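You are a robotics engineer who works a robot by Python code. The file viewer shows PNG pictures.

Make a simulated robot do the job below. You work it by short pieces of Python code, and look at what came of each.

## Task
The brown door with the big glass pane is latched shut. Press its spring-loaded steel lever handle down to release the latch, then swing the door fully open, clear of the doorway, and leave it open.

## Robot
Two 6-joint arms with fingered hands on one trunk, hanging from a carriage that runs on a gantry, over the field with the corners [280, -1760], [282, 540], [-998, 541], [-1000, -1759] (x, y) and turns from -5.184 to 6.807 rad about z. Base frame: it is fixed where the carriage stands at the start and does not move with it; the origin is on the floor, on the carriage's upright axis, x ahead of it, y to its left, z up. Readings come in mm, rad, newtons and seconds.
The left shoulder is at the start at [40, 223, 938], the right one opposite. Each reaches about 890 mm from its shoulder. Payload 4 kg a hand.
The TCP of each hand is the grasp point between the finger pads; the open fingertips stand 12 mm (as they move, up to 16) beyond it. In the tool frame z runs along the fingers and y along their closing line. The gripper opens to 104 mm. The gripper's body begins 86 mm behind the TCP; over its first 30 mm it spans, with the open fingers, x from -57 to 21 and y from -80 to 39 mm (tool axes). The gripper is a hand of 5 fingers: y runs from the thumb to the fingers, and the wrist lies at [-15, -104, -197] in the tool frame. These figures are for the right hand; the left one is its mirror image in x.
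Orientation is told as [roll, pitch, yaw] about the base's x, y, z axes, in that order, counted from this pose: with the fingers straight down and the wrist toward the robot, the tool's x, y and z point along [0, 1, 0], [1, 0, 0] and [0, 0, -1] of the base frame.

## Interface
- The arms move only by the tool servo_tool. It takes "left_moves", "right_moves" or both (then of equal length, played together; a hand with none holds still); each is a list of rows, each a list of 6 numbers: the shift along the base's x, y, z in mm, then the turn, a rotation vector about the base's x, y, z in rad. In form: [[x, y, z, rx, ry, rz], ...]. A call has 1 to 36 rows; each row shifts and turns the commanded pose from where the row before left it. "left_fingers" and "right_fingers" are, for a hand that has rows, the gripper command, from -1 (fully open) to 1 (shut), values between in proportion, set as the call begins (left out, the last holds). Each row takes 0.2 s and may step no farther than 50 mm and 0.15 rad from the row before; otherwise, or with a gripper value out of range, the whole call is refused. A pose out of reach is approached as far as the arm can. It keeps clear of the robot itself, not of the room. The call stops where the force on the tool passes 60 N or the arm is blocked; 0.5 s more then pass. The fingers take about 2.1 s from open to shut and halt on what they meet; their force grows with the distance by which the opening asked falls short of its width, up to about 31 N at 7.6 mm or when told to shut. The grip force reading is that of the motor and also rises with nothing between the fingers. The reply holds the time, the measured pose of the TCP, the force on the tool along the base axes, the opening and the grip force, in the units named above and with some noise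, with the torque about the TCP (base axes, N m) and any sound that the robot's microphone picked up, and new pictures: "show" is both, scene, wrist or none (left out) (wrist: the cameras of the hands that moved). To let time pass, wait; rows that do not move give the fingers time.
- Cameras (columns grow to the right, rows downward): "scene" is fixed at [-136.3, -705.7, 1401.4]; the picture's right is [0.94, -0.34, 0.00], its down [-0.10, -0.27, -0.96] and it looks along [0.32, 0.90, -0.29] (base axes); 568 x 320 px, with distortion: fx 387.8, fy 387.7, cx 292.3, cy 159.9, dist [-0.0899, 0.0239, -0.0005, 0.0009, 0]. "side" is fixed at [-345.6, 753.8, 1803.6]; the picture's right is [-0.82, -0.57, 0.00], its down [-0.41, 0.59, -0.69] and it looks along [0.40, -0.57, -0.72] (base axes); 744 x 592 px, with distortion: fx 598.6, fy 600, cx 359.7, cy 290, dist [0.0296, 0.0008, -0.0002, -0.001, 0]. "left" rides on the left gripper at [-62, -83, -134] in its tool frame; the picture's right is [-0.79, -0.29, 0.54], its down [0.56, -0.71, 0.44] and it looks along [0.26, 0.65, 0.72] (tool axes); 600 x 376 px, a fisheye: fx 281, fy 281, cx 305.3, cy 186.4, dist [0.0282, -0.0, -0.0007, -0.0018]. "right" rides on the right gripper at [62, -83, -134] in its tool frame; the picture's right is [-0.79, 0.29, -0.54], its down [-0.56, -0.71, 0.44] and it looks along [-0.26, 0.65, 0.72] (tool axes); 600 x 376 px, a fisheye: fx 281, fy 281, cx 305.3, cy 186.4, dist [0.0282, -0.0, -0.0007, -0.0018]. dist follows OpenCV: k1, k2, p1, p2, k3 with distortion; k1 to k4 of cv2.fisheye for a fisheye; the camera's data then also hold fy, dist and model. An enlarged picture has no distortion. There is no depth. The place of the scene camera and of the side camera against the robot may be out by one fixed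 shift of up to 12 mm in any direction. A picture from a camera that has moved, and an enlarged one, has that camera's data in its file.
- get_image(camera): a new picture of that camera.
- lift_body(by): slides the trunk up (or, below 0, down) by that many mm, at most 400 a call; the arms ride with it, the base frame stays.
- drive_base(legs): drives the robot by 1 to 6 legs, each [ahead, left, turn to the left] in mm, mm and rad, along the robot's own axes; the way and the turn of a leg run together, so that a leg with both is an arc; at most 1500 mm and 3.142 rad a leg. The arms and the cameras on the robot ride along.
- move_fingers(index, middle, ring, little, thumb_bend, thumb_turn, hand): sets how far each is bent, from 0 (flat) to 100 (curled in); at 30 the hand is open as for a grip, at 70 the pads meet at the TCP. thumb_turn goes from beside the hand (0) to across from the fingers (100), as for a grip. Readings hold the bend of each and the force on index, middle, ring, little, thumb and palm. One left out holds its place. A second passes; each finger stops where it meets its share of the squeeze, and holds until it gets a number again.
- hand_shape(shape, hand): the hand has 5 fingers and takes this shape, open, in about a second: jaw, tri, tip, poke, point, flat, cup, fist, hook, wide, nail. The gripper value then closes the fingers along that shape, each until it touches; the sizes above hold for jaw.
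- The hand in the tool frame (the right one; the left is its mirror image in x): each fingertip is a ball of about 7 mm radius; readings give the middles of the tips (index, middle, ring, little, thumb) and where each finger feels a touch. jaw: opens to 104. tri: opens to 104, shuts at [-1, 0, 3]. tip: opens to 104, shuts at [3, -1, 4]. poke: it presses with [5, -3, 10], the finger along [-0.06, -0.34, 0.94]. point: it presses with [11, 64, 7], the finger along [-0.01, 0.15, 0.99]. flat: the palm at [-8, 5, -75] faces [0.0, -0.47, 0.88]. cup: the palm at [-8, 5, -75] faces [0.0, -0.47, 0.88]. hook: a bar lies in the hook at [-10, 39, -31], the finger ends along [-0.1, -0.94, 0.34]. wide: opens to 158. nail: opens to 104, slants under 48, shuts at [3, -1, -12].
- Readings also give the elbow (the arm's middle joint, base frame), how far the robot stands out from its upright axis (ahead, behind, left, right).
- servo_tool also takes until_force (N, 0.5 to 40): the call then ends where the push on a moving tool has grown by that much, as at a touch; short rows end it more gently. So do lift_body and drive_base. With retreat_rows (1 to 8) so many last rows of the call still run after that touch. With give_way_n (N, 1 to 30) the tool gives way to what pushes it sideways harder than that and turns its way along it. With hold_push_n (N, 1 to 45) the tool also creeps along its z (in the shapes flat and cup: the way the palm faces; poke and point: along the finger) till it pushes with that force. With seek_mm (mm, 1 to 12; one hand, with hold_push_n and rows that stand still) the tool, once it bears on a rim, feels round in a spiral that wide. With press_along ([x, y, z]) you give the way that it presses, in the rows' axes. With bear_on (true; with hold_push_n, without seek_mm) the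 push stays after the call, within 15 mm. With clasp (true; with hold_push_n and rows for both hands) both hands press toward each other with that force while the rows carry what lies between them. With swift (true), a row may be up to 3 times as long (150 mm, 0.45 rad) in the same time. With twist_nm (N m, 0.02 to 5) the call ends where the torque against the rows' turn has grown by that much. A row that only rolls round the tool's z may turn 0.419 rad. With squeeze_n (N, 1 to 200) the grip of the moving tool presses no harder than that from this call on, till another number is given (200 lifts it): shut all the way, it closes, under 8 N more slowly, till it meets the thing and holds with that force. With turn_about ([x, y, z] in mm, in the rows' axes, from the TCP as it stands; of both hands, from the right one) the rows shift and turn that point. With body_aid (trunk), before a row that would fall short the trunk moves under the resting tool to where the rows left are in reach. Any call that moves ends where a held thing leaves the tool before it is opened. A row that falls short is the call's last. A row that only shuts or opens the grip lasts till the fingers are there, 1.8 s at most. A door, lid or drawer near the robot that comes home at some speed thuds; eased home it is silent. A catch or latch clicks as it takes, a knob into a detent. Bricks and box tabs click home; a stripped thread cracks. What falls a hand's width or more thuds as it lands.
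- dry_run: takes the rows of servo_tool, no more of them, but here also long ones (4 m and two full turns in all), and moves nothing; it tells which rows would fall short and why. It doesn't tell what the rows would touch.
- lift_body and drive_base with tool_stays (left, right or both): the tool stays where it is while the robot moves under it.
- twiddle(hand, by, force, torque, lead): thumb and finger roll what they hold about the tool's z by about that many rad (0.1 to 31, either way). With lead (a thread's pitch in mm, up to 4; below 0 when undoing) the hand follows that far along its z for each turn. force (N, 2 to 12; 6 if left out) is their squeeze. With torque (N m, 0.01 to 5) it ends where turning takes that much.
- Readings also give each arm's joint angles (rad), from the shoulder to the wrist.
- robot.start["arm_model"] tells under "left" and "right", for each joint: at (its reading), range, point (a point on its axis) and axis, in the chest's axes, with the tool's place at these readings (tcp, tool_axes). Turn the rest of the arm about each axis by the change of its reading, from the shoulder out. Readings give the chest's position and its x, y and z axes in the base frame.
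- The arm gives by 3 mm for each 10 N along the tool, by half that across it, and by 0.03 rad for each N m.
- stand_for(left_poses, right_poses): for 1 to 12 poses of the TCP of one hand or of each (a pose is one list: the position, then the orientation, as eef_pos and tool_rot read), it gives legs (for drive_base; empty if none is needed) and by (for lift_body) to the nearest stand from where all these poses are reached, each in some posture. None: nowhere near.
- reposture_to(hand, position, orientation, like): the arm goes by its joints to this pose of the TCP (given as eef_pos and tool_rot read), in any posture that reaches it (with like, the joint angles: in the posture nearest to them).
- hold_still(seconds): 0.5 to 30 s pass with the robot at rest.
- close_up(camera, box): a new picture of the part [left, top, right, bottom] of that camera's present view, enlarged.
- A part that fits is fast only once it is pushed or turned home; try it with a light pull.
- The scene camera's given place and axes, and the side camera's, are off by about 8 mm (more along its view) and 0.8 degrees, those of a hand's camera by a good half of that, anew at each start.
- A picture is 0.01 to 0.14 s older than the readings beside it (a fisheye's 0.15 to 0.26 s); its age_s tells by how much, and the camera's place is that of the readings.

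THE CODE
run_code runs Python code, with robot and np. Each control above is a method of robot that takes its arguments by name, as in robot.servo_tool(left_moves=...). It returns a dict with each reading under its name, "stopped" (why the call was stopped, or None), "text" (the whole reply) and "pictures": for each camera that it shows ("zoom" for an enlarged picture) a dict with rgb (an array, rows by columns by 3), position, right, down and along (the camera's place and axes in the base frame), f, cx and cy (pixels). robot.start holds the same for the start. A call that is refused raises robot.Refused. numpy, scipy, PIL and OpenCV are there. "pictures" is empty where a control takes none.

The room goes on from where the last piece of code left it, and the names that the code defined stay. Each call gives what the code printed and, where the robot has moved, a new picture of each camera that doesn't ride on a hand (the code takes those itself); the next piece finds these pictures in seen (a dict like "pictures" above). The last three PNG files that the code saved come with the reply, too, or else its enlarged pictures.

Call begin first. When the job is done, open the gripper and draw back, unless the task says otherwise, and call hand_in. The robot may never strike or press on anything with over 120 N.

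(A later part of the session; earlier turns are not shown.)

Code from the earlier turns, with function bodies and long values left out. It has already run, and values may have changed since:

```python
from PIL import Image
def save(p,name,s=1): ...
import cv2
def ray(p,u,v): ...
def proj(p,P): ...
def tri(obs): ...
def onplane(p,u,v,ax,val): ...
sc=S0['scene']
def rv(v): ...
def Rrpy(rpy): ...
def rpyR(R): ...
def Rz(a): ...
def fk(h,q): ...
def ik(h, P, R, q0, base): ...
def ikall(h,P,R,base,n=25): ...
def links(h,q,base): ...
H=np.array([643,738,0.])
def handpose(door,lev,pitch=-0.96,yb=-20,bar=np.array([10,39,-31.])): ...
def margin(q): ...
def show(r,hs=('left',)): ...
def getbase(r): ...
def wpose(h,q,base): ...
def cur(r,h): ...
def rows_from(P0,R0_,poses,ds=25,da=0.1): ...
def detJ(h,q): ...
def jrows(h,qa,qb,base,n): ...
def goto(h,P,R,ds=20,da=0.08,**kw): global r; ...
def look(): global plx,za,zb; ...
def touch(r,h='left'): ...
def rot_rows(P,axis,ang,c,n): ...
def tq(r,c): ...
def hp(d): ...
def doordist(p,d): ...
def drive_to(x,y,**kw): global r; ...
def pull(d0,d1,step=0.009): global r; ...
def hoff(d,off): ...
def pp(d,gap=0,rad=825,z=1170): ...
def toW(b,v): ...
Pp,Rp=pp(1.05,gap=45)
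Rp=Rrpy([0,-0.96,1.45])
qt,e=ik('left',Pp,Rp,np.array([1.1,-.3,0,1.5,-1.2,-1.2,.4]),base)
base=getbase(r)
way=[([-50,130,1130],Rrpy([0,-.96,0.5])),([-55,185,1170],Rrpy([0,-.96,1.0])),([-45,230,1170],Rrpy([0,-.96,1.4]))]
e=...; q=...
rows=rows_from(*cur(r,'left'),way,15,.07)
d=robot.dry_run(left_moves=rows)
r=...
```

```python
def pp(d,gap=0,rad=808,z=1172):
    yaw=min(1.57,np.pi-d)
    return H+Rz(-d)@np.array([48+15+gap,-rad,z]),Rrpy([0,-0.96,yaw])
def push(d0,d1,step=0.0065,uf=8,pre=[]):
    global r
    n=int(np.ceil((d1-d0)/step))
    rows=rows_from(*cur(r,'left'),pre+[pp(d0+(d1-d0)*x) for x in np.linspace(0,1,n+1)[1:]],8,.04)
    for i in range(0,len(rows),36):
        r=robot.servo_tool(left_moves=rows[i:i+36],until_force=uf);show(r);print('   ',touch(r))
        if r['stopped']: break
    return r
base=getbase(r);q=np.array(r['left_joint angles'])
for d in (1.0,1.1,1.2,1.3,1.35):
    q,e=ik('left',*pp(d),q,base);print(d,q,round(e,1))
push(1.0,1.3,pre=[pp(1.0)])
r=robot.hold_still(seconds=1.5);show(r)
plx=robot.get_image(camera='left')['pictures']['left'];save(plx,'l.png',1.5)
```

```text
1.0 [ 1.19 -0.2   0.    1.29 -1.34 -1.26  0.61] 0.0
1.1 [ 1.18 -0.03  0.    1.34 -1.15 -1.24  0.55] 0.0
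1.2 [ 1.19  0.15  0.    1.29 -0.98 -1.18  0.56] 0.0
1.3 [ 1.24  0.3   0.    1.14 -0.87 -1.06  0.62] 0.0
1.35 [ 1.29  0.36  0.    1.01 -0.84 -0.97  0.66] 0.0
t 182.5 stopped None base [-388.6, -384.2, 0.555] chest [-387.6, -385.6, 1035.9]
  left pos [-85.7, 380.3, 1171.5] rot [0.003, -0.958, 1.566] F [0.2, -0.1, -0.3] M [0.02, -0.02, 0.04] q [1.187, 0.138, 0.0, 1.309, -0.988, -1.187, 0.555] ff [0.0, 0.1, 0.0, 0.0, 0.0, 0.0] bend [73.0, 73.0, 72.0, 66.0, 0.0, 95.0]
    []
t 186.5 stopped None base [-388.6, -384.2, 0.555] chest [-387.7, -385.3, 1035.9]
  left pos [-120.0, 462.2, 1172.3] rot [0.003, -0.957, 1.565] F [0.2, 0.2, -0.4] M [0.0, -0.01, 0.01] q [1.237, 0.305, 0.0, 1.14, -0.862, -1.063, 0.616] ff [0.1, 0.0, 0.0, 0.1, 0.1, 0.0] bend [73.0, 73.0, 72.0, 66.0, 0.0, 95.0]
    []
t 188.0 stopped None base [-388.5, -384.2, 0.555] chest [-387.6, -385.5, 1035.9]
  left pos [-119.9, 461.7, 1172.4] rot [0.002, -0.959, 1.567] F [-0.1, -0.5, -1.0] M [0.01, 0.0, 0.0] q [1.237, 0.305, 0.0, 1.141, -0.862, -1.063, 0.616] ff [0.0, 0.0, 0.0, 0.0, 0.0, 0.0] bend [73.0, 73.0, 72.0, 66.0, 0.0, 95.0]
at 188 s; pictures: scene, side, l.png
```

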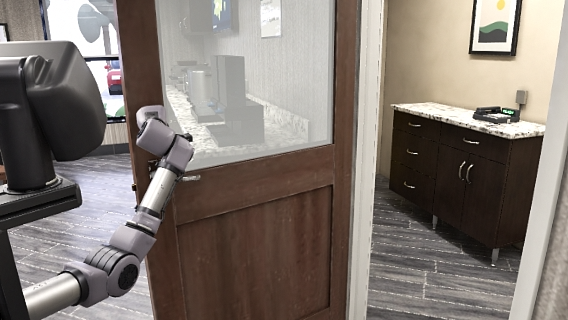

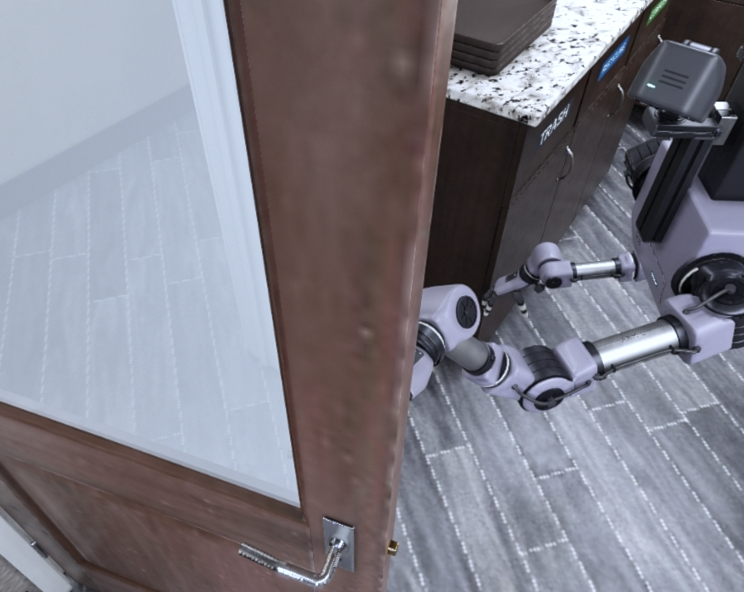

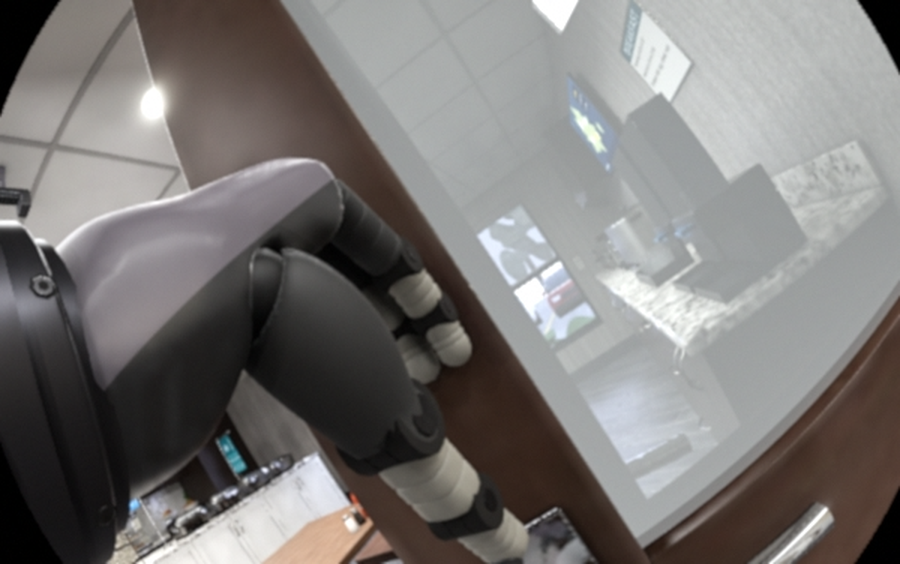

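```python
def chk(b,ds):
    q=np.array(r['left_joint angles']);ok=True
    for d in ds:
        q,e=ik('left',*pp(d),q,b);L=links('left',q,b);LR=links('right',np.array(r['right_joint angles']),b)
        print(b,d,q,round(e,1),[round(doordist(x,d)) for x in L[[1,3,5]]],'R',round(doordist(LR[7],d)),'head',round(doordist(toW(b,[270,0,0]),d)));ok&=e<1
    return ok
if chk((-450,-160,0.555,1036),(1.3,1.45,1.6)):
    drive_to(-450,-160,tool_stays='left')
    if not r['stopped']: push(1.3,1.58)
r=robot.hold_still(seconds=1.5);show(r)
plx=robot.get_image(camera='left')['pictures']['left'];save(plx,'l.png',1.5)
```

```text
(-450, -160, 0.555, 1036) 1.3 [ 1.12 -0.21  0.    1.53 -1.29 -1.29  0.44] 0.0 [526, 299, 224] R 729 head 473
(-450, -160, 0.555, 1036) 1.45 [ 1.16  0.09  0.    1.4  -1.02 -1.23  0.5 ] 0.0 [614, 337, 233] R 860 head 602
(-450, -160, 0.555, 1036) 1.6 [ 1.28  0.3   0.    1.05 -0.87 -1.01  0.65] 0.0 [726, 414, 237] R 976 head 733
t 193.2 stopped None base [-448.1, -160.9, 0.554] chest [-446.2, -162.2, 1037.6]
  left pos [-114.5, 459.5, 1172.4] rot [0.002, -0.96, 1.566] F [-0.1, -0.7, 0.0] M [0.01, 0.0, 0.04] q [1.112, -0.199, 0.0, 1.539, -1.283, -1.293, 0.431] ff [0.0, 0.0, 0.0, 0.0, 0.1, 0.1] bend [73.0, 73.0, 72.0, 66.0, 0.0, 95.0]
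t 201.2 stopped None base [-448.1, -160.9, 0.554] chest [-446.3, -162.5, 1037.5]
  left pos [-162.0, 636.1, 1171.5] rot [0.002, -0.96, 1.566] F [-0.4, 0.0, 0.6] M [0.02, -0.03, 0.01] q [1.192, 0.22, 0.0, 1.276, -0.915, -1.152, 0.567] ff [0.0, 0.1, 0.1, 0.1, 0.1, 0.1] bend [73.0, 73.0, 72.0, 66.0, 0.0, 95.0]
    []
t 203.5 stopped None base [-448.2, -160.9, 0.554] chest [-446.4, -162.5, 1037.5]
  left pos [-167.1, 682.4, 1170.8] rot [0.004, -0.956, 1.554] F [-0.6, 0.5, 0.6] M [-0.02, -0.03, 0.02] q [1.246, 0.29, 0.0, 1.117, -0.876, -1.052, 0.628] ff [0.0, 0.0, 0.1, 0.1, 0.0, 0.0] bend [73.0, 73.0, 72.0, 66.0, 0.0, 95.0]
    []
t 205.0 stopped None base [-448.1, -160.9, 0.554] chest [-446.3, -162.5, 1037.5]
  left pos [-166.8, 682.2, 1170.6] rot [0.004, -0.956, 1.554] F [-0.2, -1.5, 0.4] M [0.03, 0.01, -0.01] q [1.246, 0.29, 0.0, 1.117, -0.876, -1.052, 0.628] ff [0.1, 0.0, 0.0, 0.0, 0.1, 0.0] bend [73.0, 73.0, 72.0, 66.0, 0.0, 95.0]
at 205 s; pictures: scene, side, l.png
```

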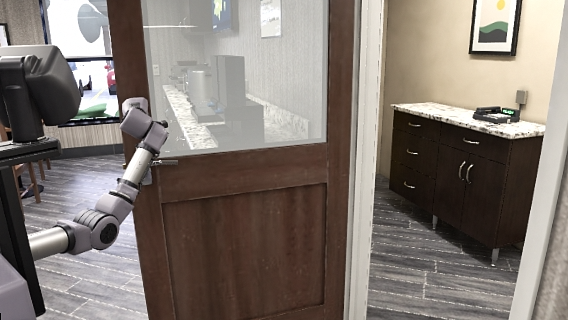

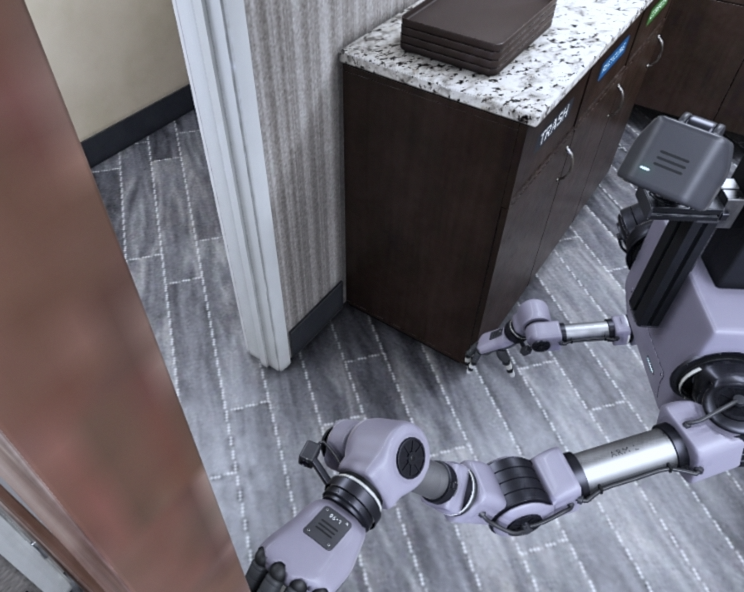

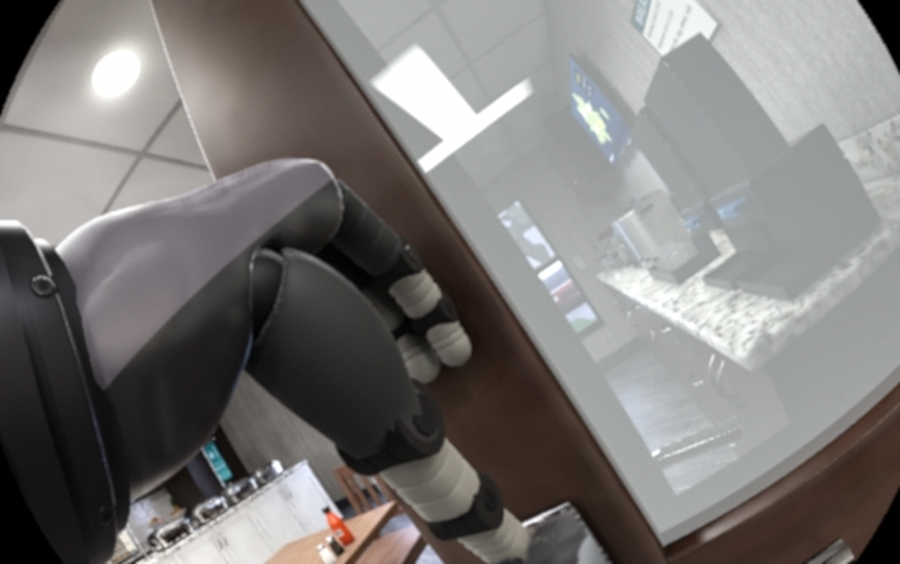

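```python
if chk((-470,70,0.555,1036),(1.58,1.7,1.85)):
    drive_to(-470,70,tool_stays='left')
    if not r['stopped']: push(1.58,1.82,step=0.004,uf=6)
r=robot.hold_still(seconds=1.5);show(r)
P=np.array(r['left_eef_pos']);print('hand in door frame angle',np.arctan2(-(P-H)[0],-(P-H)[1])%(2*np.pi)+np.arctan2(63,808))
plx=robot.get_image(camera='left')['pictures']['left'];save(plx,'l.png',1.5)
```

```text
(-470, 70, 0.555, 1036) 1.58 [ 1.09 -0.21  0.    1.65 -1.26 -1.31  0.34] 0.0 [521, 314, 237] R 732 head 486
(-470, 70, 0.555, 1036) 1.7 [ 1.12  0.06  0.    1.56 -0.89 -1.25  0.37] 0.0 [610, 341, 237] R 815 head 587
(-470, 70, 0.555, 1036) 1.85 [ 1.22  0.29  0.    1.24 -0.57 -0.99  0.43] 0.0 [735, 418, 237] R 902 head 701
t 210.2 stopped None base [-468.8, 71.0, 0.556] chest [-469.6, 69.0, 1038.8]
  left pos [-168.5, 683.5, 1170.8] rot [0.003, -0.96, 1.559] F [-0.4, -0.4, 0.1] M [-0.06, -0.02, 0.01] q [1.08, -0.199, 0.0, 1.667, -1.25, -1.314, 0.33] ff [0.0, 0.1, 0.0, 0.0, 0.1, 0.0] bend [73.0, 73.0, 72.0, 66.0, 0.0, 95.0]
t 217.9 stopped None base [-468.8, 71.1, 0.558] chest [-469.5, 69.2, 1038.8]
  left pos [-165.9, 798.7, 1172.2] rot [0.001, -0.955, 1.415] F [1.0, 0.4, 0.0] M [0.01, -0.02, 0.03] q [1.126, 0.11, 0.0, 1.536, -0.82, -1.234, 0.377] ff [0.1, 0.1, 0.1, 0.1, 0.0, 0.0] bend [73.0, 73.0, 72.0, 66.0, 0.0, 95.0]
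    []
t 220.3 stopped stopped in row 9 (left hand): the force on the tool changed by as much as was asked; the commanded pose now lies on the row's line, as far along as the tool got base [-468.8, 71.0, 0.556] chest [-469.1, 68.0, 1036.3]
  left pos [-164.2, 817.2, 1170.7] rot [0.0, -0.961, 1.389] F [-2.0, -9.2, -3.2] M [0.16, -0.04, 0.11] q [1.134, 0.157, 0.0, 1.496, -0.757, -1.192, 0.391] ff [0.1, 9.9, 0.0, 0.0, 0.0, 0.0] bend [73.0, 72.0, 72.0, 66.0, 0.0, 95.0]
    ['left_touch: [-, [9.8, 21.5, -0.7], -, -, -]']
t 221.8 stopped None base [-468.8, 71.1, 0.558] chest [-468.5, 67.2, 1037.0]
  left pos [-164.7, 818.7, 1172.5] rot [0.0, -0.961, 1.388] F [0.5, -4.9, 0.0] M [0.11, 0.01, 0.06] q [1.133, 0.157, 0.0, 1.497, -0.756, -1.192, 0.391] ff [0.1, 5.5, 0.0, 0.0, 0.0, 0.0] bend [73.0, 73.0, 72.0, 66.0, 0.0, 95.0]
hand in door frame angle 1.748192038305434
at 222 s; pictures: scene, side, l.png
```

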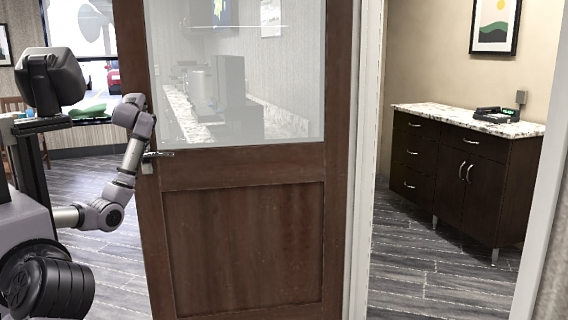

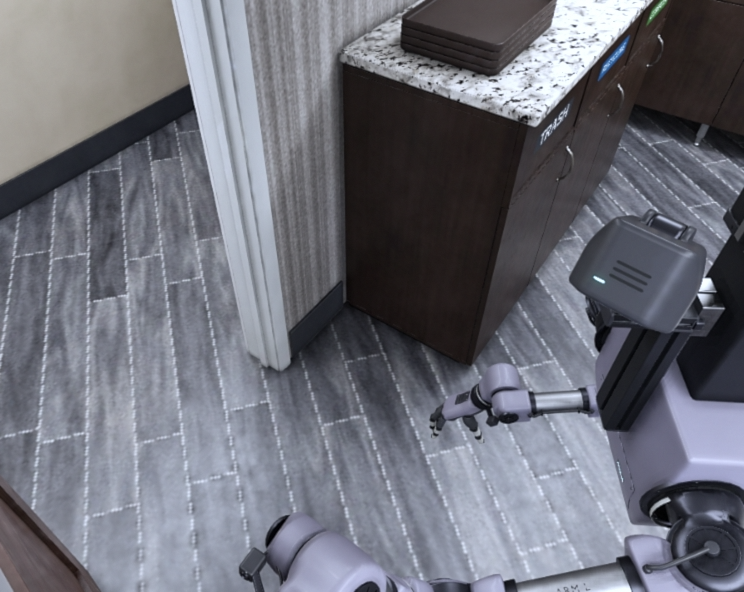

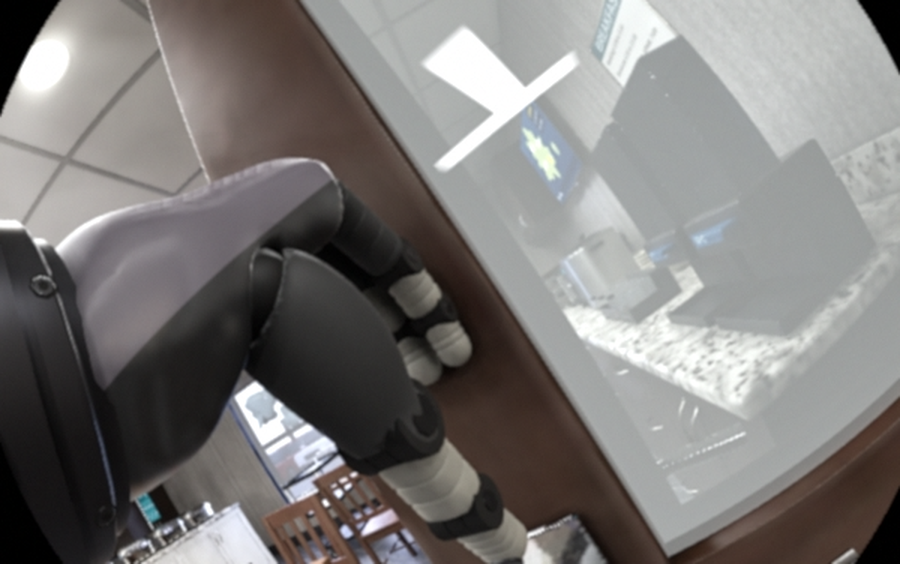

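```python
zs0=robot.close_up(camera='scene',box=[100,120,380,320])['pictures']['zoom']
n=Rz(-1.748)@np.array([1,0,0.])
rows=[np.r_[n*0.4,0,0,0].tolist()]*12+[np.r_[n*2,0,0,0].tolist()]*5+[np.r_[n*10,0,0,0].tolist()]*8
r=robot.servo_tool(left_moves=rows);show(r)
if r['stopped']: r=robot.servo_tool(left_moves=rows);show(r)
drive_to(-620,-200)
r=robot.hand_shape(shape='jaw',hand='left')
r=robot.servo_tool(left_moves=[[0]*6]*5,left_fingers=-1)
zs1=robot.close_up(camera='scene',box=[100,120,380,320])['pictures']['zoom']
r=robot.hold_still(seconds=6);show(r,('left','right'));print(r['left_opening'],r['right_opening'])
zs2=robot.close_up(camera='scene',box=[100,120,380,320])['pictures']['zoom']
g=lambda z:cv2.cvtColor(z['rgb'],cv2.COLOR_RGB2GRAY).astype(np.float32)
Image.fromarray(np.vstack([zs0['rgb'],zs1['rgb'],zs2['rgb']])).save('z1.png')
for a,b in((zs0,zs1),(zs1,zs2)): print(cv2.phaseCorrelate(g(a)[80:300,160:260],g(b)[80:300,160:260]))
plx=robot.get_image(camera='left')['pictures']['left'];save(plx,'l.png',1.5)
```

```text
t 227.2 stopped None base [-468.8, 71.0, 0.558] chest [-468.4, 67.6, 1037.0]
  left pos [-182.5, 727.9, 1171.4] rot [0.0, -0.959, 1.386] F [-0.6, -0.2, -0.9] M [0.03, 0.01, -0.01] q [1.072, -0.026, 0.0, 1.768, -0.888, -1.33, 0.225] ff [0.0, 0.0, 0.1, 0.1, 0.0, 0.1] bend [73.0, 73.0, 72.0, 66.0, 0.0, 95.0]
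t 229.9 stopped None base [-621.1, -202.7, 0.549] chest [-624.0, -202.9, 1037.6]
  left pos [-336.1, 456.2, 1172.4] rot [0.0, -0.959, 1.386] F [-1.1, 0.1, 0.3] M [0.0, 0.0, 0.02] q [1.073, -0.026, 0.0, 1.766, -0.888, -1.332, 0.225] ff [0.0, 0.0, 0.0, 0.1, 0.1, 0.0] bend [73.0, 73.0, 72.0, 66.0, 0.0, 95.0]
t 237.9 stopped None base [-621.2, -202.9, 0.549] chest [-624.2, -203.4, 1037.5]
  left pos [-336.3, 455.8, 1172.1] rot [0.0, -0.959, 1.386] F [0.0, -0.6, 0.2] M [0.01, 0.01, 0.01] q [1.073, -0.026, 0.0, 1.766, -0.888, -1.332, 0.225] ff [0.1, 0.0, 0.0, 0.0, 0.1, 0.0] bend [30.0, 30.0, 30.0, 32.0, 33.0, 98.0]
  right pos [-262.5, -309.6, 447.6] rot [0.145, 0.163, 0.318] F [-0.1, 0.6, 0.4] M [0.0, -0.02, -0.01] q [-0.6, 0.084, 0.0, 2.0, 0.052, -0.895, 0.333] ff [0.1, 0.0, 0.0, 0.0, 0.0, 0.0] bend [30.0, 30.0, 30.0, 30.0, 30.0, 98.0]
103.7 103.6
((0.027584273009118476, 0.5024464324197311), 0.9517788879394531)
((-0.03494785130692435, 0.4474215807718309), 0.9659019127739801)
at 238 s; pictures: scene, side, z1.png, l.png
```

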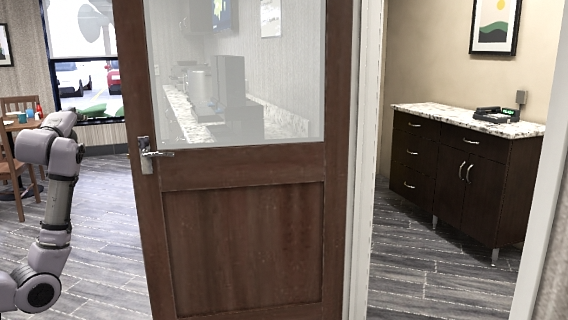

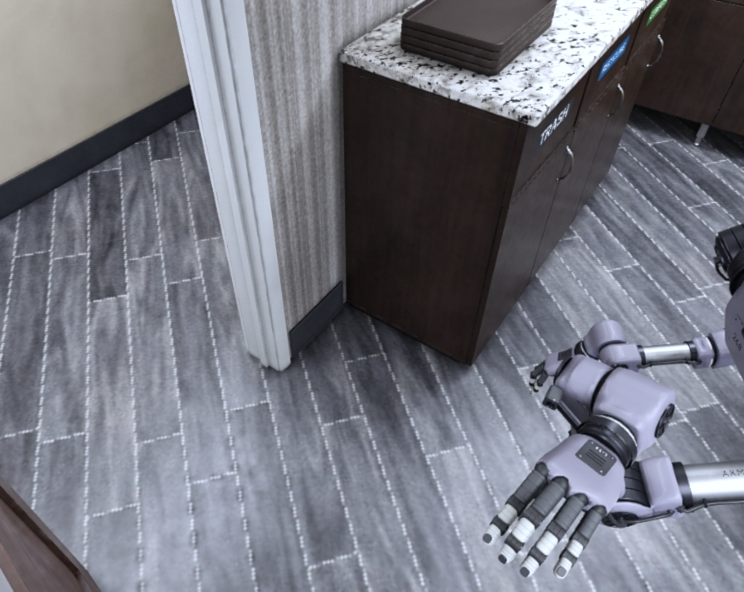

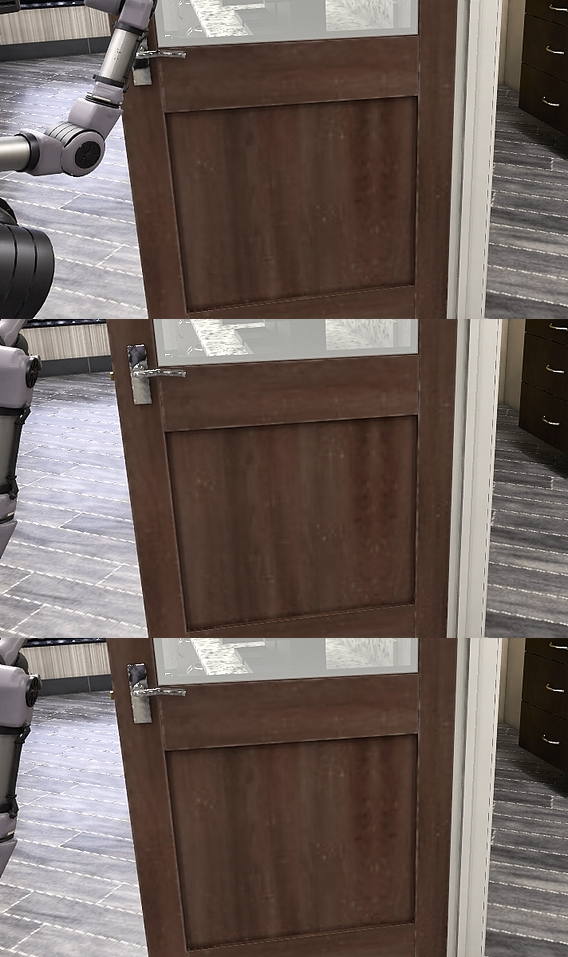

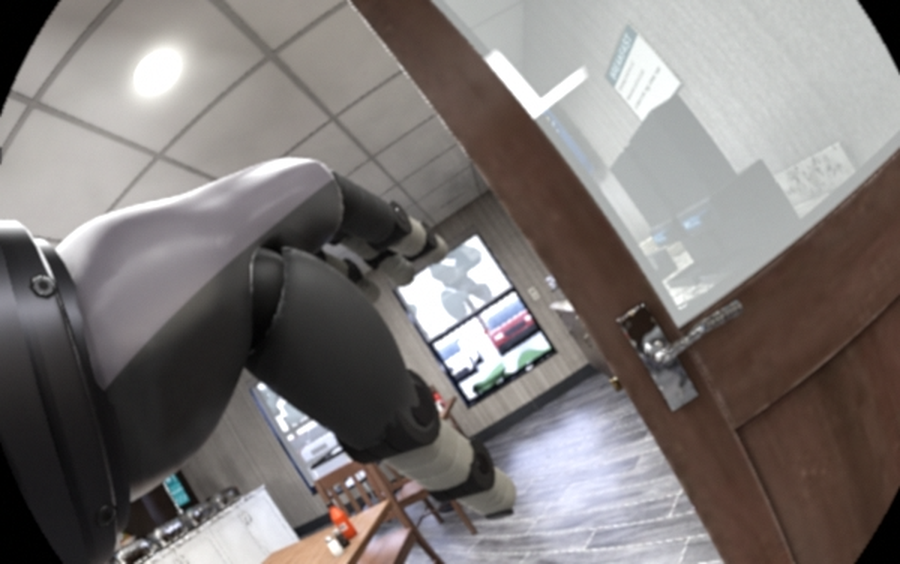

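Request:
hand_in()

```text
Handed in.
```

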